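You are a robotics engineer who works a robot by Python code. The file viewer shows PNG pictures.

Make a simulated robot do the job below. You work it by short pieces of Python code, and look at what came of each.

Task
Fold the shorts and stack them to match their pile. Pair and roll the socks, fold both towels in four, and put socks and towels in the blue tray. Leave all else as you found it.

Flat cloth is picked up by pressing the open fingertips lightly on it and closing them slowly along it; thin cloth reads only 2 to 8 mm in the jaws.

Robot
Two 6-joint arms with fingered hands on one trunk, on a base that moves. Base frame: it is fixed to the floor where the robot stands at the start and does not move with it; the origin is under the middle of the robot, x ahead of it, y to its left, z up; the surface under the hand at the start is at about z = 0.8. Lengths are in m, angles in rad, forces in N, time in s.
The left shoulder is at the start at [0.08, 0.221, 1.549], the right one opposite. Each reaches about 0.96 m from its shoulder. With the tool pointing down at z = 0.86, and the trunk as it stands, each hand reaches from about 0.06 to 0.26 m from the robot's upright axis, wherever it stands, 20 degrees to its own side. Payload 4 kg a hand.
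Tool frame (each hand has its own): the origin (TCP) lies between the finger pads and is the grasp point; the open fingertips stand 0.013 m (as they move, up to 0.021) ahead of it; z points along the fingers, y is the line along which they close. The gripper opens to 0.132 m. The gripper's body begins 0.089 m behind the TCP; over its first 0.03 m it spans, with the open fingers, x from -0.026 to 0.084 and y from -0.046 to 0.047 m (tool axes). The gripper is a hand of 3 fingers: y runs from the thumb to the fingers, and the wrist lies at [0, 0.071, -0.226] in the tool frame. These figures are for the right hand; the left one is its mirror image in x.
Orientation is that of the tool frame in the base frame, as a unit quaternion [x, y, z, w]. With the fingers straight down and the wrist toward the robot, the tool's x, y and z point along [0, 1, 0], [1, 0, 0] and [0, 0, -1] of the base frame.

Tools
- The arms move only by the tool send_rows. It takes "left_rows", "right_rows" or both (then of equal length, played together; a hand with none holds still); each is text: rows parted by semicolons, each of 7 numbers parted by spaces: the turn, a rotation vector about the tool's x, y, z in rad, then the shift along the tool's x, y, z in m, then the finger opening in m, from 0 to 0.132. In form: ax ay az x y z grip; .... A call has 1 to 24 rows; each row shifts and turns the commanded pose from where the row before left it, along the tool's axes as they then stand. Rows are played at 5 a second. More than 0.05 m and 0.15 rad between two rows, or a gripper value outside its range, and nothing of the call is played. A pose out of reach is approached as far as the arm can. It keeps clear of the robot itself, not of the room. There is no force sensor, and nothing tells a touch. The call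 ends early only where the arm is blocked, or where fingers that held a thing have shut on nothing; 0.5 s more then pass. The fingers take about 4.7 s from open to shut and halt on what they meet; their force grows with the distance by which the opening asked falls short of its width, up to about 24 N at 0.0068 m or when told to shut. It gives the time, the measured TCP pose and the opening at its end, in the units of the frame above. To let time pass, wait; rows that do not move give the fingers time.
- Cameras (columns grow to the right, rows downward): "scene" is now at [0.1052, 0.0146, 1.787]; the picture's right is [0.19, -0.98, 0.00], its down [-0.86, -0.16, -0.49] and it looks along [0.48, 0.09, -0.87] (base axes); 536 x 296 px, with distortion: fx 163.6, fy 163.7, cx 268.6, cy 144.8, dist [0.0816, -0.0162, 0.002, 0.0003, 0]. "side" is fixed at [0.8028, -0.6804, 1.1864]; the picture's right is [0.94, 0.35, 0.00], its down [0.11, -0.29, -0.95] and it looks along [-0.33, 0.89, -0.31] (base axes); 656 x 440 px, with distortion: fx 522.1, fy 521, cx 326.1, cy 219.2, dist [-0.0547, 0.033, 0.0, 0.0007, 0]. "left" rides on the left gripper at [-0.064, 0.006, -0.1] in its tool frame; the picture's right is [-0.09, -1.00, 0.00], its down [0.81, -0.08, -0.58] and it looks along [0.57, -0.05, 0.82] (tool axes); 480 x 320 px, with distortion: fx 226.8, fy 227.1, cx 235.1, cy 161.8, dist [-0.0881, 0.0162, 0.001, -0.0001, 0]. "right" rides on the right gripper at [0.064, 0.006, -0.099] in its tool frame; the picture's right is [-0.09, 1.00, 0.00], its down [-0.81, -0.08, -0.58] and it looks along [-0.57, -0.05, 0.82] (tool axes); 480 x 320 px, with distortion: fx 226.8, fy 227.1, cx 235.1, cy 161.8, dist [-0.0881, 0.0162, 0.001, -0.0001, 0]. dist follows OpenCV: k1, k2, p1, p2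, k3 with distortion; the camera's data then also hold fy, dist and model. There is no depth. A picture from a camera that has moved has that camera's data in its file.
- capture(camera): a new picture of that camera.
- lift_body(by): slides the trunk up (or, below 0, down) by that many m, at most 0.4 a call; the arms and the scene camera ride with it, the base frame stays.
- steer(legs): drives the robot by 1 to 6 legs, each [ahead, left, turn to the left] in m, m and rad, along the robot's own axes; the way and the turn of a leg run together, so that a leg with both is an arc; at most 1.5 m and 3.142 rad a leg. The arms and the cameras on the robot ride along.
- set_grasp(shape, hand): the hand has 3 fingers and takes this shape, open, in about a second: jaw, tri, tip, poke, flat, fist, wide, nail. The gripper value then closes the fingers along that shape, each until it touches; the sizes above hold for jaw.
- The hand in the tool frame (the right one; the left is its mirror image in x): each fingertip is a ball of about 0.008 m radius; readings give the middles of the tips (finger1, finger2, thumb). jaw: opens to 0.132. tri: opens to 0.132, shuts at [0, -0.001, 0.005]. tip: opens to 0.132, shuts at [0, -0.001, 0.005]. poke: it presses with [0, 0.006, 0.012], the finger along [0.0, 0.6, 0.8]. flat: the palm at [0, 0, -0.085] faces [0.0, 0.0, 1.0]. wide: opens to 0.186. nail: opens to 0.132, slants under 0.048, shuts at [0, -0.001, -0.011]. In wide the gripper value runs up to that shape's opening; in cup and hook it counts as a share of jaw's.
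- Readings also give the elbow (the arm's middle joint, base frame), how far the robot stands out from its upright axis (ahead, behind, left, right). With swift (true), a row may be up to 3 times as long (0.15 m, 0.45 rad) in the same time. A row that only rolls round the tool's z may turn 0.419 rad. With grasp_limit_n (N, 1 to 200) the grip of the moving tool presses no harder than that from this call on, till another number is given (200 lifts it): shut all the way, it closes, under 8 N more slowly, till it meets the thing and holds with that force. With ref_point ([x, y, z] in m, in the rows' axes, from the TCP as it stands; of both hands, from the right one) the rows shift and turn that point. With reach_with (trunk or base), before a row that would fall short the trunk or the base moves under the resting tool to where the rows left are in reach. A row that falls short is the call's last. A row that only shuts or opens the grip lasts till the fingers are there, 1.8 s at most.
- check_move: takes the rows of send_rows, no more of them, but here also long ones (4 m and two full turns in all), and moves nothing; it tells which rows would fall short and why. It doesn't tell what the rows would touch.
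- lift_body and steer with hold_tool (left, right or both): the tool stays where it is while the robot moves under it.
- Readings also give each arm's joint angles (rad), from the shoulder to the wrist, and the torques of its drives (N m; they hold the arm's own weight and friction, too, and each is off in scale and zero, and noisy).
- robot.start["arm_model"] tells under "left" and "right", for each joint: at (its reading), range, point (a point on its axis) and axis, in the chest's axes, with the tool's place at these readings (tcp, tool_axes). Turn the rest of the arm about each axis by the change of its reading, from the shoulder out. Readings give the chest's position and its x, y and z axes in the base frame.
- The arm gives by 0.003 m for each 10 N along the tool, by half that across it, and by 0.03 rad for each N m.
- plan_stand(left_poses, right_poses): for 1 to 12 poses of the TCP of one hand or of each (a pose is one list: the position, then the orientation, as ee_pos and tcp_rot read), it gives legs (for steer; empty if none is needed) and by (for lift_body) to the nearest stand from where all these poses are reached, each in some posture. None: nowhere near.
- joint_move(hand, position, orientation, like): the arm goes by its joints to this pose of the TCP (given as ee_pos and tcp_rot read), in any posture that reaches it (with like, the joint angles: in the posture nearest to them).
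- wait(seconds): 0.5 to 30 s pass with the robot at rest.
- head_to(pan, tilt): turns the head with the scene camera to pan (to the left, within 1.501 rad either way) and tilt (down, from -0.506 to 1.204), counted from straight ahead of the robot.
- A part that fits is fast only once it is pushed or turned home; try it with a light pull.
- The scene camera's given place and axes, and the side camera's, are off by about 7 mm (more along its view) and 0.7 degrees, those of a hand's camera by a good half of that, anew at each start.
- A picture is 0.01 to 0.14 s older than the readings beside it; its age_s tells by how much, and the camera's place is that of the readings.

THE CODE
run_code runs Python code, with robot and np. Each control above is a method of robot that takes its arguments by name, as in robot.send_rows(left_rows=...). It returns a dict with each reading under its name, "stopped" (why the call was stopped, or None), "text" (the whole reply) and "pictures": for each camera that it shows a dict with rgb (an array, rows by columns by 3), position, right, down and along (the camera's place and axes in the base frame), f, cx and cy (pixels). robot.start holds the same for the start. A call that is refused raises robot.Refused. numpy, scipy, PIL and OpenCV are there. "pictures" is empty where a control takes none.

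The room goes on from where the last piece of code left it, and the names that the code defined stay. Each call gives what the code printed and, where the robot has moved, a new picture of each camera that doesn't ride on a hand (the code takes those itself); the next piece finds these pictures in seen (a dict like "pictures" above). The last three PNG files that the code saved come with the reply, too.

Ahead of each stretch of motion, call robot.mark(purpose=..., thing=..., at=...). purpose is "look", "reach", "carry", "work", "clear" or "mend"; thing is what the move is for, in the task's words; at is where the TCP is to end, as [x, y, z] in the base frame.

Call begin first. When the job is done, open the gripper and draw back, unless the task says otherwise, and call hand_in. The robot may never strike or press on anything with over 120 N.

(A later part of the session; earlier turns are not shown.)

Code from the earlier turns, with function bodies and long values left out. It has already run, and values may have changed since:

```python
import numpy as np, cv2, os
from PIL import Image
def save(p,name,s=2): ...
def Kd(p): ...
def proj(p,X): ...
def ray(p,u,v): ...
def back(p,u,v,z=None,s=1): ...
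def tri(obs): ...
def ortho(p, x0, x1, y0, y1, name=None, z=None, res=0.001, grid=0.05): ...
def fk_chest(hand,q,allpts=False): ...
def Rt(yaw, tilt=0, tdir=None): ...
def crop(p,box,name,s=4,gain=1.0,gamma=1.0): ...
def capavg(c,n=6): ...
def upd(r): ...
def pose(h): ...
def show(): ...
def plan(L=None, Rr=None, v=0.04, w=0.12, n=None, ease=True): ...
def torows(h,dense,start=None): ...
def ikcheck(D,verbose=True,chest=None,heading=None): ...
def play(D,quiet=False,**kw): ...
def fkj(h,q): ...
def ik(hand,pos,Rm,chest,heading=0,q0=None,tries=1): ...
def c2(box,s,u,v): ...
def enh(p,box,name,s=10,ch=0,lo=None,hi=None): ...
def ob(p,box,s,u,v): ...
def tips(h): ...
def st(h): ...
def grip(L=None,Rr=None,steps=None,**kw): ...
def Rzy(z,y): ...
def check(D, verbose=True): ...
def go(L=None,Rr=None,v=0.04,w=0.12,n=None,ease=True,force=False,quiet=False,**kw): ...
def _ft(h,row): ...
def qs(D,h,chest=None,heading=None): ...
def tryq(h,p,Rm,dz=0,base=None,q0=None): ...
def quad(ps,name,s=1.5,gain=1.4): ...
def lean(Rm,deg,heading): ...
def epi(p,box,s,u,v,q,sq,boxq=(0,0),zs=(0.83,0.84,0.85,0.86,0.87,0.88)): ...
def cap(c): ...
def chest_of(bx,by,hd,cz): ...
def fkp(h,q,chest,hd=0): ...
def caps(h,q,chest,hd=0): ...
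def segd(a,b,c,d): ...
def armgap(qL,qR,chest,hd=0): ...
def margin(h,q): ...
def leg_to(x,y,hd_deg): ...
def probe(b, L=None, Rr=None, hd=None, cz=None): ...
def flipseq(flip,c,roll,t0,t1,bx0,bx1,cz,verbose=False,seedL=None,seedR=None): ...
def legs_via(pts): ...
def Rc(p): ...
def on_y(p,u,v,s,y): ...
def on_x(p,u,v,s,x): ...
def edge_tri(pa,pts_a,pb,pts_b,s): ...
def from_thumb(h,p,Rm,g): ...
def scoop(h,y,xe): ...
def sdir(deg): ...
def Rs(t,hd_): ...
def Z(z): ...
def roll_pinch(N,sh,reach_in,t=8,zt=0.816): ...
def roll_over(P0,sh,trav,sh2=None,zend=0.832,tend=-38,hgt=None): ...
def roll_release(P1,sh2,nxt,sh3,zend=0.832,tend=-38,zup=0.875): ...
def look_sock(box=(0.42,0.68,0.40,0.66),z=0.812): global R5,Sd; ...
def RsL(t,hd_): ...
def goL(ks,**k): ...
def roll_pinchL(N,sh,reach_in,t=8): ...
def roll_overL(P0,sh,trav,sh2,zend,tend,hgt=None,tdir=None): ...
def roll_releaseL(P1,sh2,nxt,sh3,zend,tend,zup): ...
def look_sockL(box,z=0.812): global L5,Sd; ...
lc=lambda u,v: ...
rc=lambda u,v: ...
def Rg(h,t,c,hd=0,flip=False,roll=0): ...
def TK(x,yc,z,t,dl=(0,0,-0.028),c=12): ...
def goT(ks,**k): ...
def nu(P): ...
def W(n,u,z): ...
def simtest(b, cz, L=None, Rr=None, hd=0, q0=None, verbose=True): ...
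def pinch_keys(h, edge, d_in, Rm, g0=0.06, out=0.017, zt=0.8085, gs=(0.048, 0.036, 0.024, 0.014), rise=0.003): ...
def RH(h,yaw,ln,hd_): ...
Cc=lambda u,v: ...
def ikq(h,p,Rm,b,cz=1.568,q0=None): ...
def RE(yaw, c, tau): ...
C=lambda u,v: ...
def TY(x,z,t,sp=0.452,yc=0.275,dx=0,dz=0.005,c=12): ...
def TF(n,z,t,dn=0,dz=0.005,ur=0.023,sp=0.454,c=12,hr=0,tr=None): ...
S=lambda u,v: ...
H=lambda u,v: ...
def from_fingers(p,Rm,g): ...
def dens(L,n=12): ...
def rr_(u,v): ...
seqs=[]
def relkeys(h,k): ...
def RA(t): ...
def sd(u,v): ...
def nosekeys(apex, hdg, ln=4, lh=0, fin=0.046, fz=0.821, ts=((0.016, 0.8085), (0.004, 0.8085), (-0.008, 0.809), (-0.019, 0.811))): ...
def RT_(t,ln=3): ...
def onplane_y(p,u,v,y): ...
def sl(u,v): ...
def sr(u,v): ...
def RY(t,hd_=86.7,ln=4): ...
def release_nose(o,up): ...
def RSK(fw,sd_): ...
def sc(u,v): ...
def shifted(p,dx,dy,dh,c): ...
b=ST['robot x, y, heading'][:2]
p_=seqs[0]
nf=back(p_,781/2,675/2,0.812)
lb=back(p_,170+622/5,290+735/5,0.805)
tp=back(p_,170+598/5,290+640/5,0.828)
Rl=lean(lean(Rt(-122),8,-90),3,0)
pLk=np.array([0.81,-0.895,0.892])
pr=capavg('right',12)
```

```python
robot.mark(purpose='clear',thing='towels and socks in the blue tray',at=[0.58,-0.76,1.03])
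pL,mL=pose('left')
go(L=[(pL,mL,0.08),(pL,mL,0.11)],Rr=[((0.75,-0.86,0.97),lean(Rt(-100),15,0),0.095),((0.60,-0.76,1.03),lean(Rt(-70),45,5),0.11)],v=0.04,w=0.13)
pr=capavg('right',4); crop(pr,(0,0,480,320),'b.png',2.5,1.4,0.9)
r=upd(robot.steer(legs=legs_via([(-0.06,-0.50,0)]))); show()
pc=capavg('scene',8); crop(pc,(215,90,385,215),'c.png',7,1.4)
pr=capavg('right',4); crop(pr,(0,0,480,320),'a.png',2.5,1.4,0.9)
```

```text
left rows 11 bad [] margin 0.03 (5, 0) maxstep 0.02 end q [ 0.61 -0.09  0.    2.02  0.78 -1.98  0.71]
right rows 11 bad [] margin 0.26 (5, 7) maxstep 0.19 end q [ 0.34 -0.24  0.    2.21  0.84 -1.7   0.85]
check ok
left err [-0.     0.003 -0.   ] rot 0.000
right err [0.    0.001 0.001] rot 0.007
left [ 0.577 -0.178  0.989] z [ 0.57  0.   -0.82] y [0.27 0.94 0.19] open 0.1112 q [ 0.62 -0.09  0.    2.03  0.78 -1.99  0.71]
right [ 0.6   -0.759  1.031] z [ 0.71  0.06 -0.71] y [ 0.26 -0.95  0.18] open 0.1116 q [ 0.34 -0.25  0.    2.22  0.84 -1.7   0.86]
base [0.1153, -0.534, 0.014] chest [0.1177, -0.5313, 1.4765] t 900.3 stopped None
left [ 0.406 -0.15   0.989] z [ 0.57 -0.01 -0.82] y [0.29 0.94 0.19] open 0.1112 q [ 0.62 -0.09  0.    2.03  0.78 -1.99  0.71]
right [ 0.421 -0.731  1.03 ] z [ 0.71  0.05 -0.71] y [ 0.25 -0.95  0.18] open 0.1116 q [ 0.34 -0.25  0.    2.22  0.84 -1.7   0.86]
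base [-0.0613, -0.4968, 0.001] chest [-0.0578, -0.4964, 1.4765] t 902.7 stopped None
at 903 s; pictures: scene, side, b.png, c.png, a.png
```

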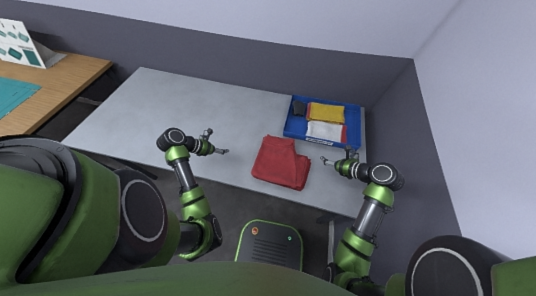

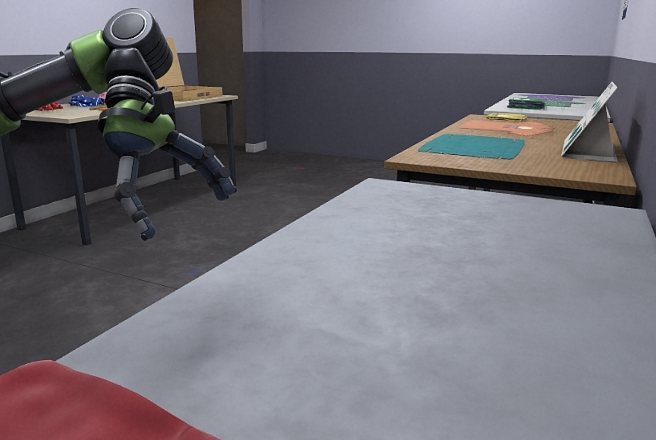

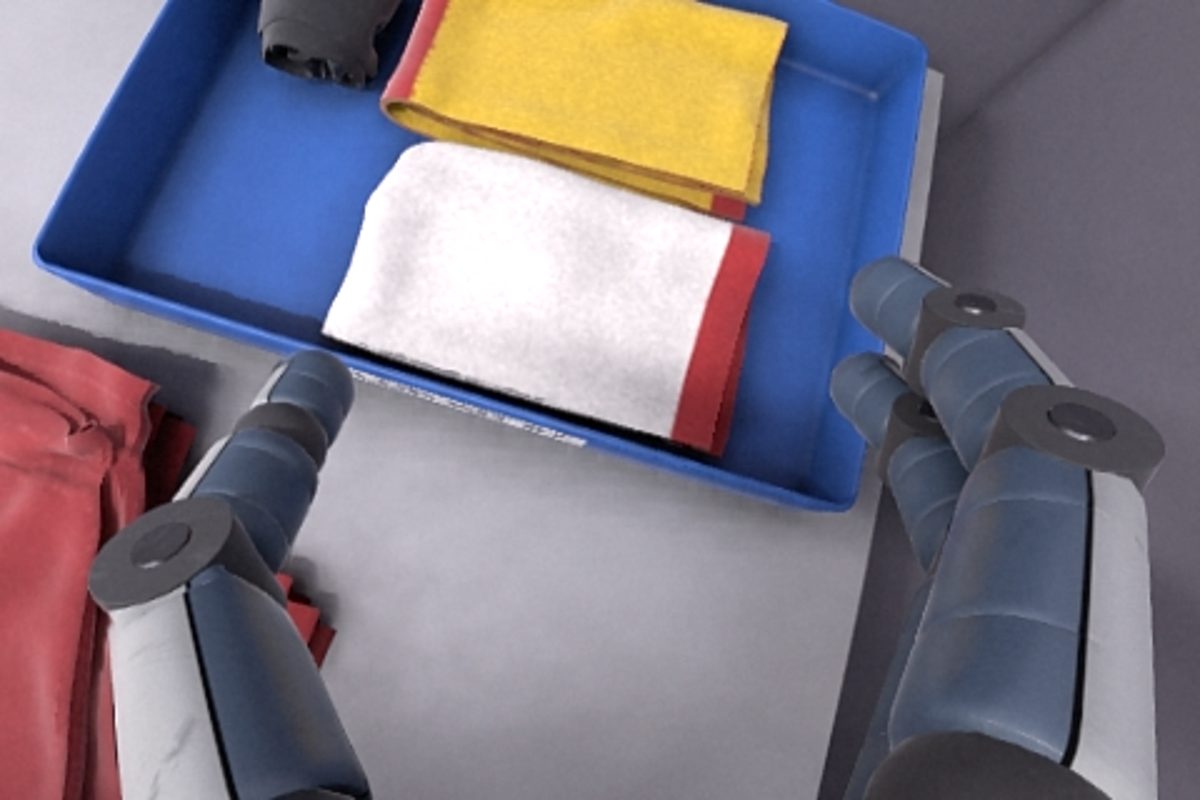

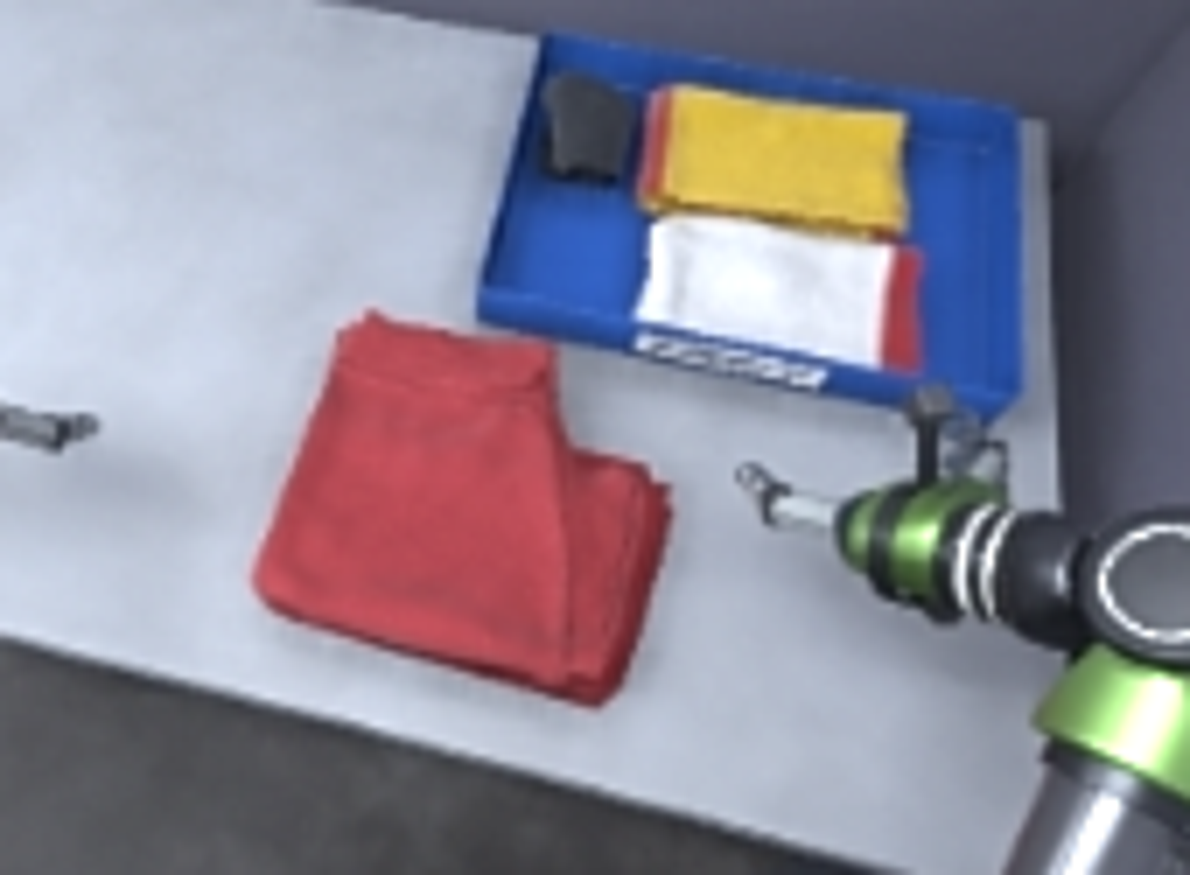

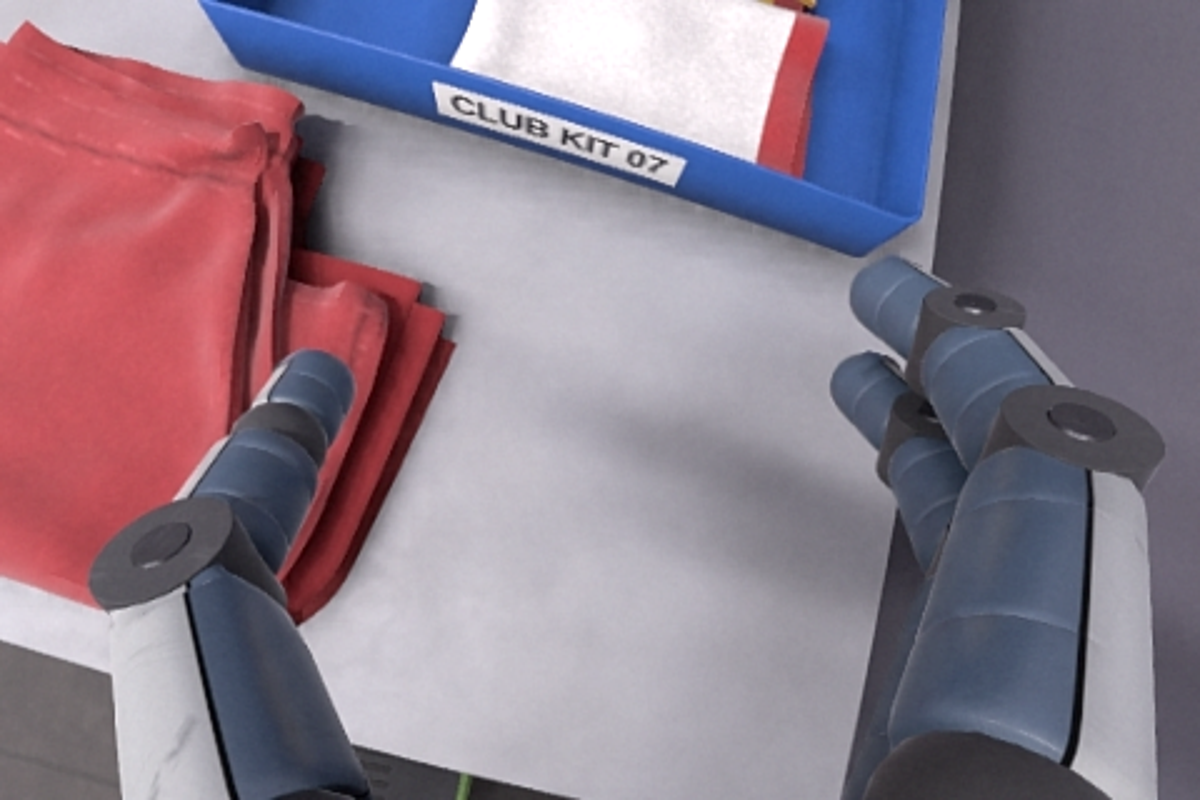

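```python
p0=robot.start['pictures']['scene']
ortho(p0,0.2,1.05,-1.02,-0.25,'a.png',z=0.83,res=0.0013); ortho(pc,0.2,1.05,-1.02,-0.25,'b.png',z=0.83,res=0.0013)
a=Image.open('a.png'); b2=Image.open('b.png'); im=Image.new('RGB',(a.width*2,a.height)); im.paste(a,(0,0)); im.paste(b2,(a.width,0)); im.save('c.png')
```

```text
at 903 s; pictures: a.png, b.png, c.png
```

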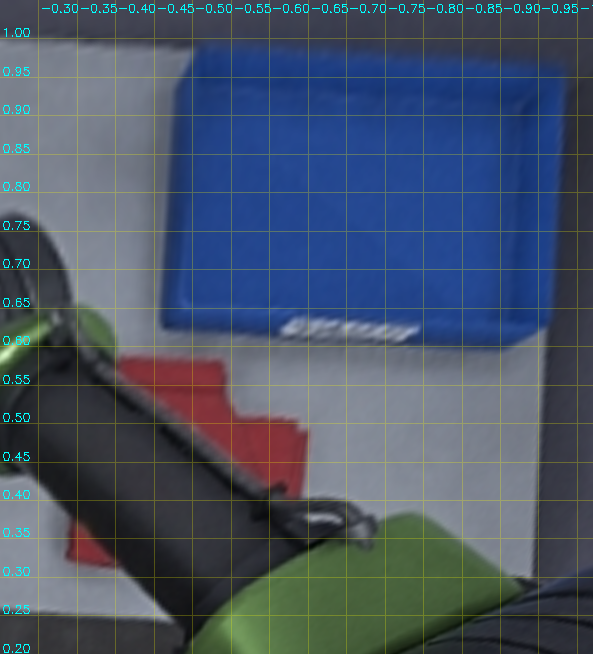

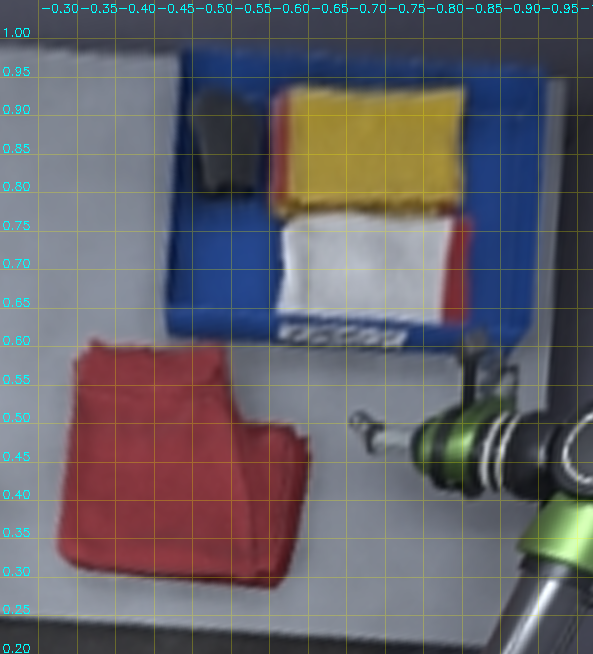

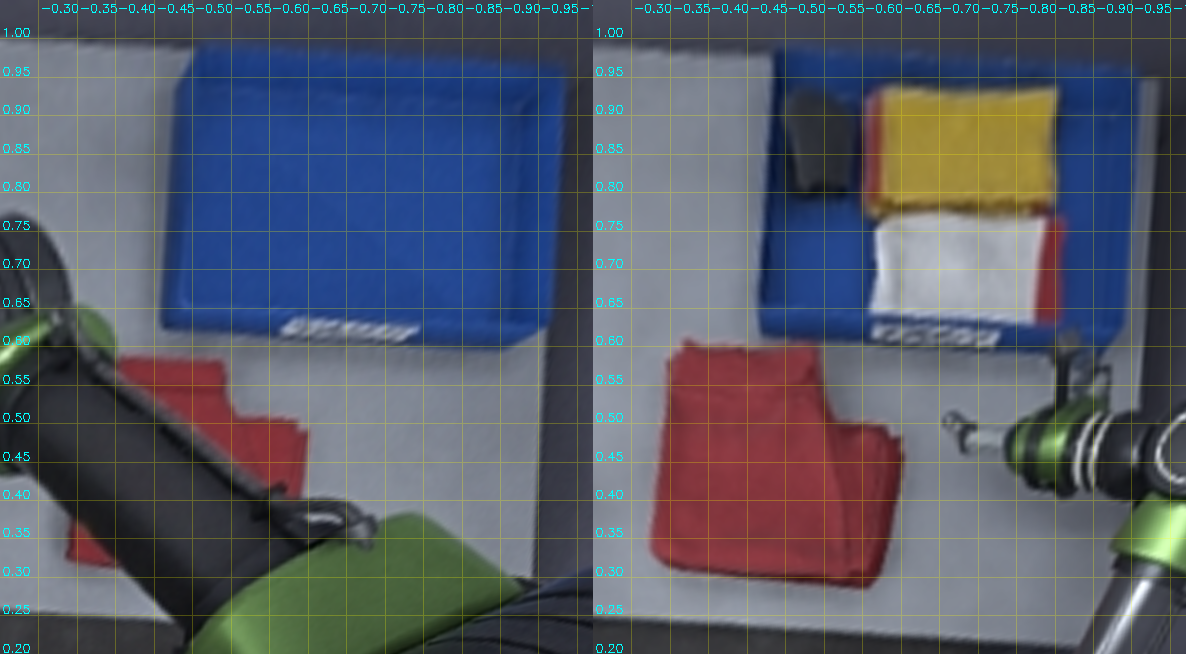

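Request:
hand_in()

```text
Handed in.
```

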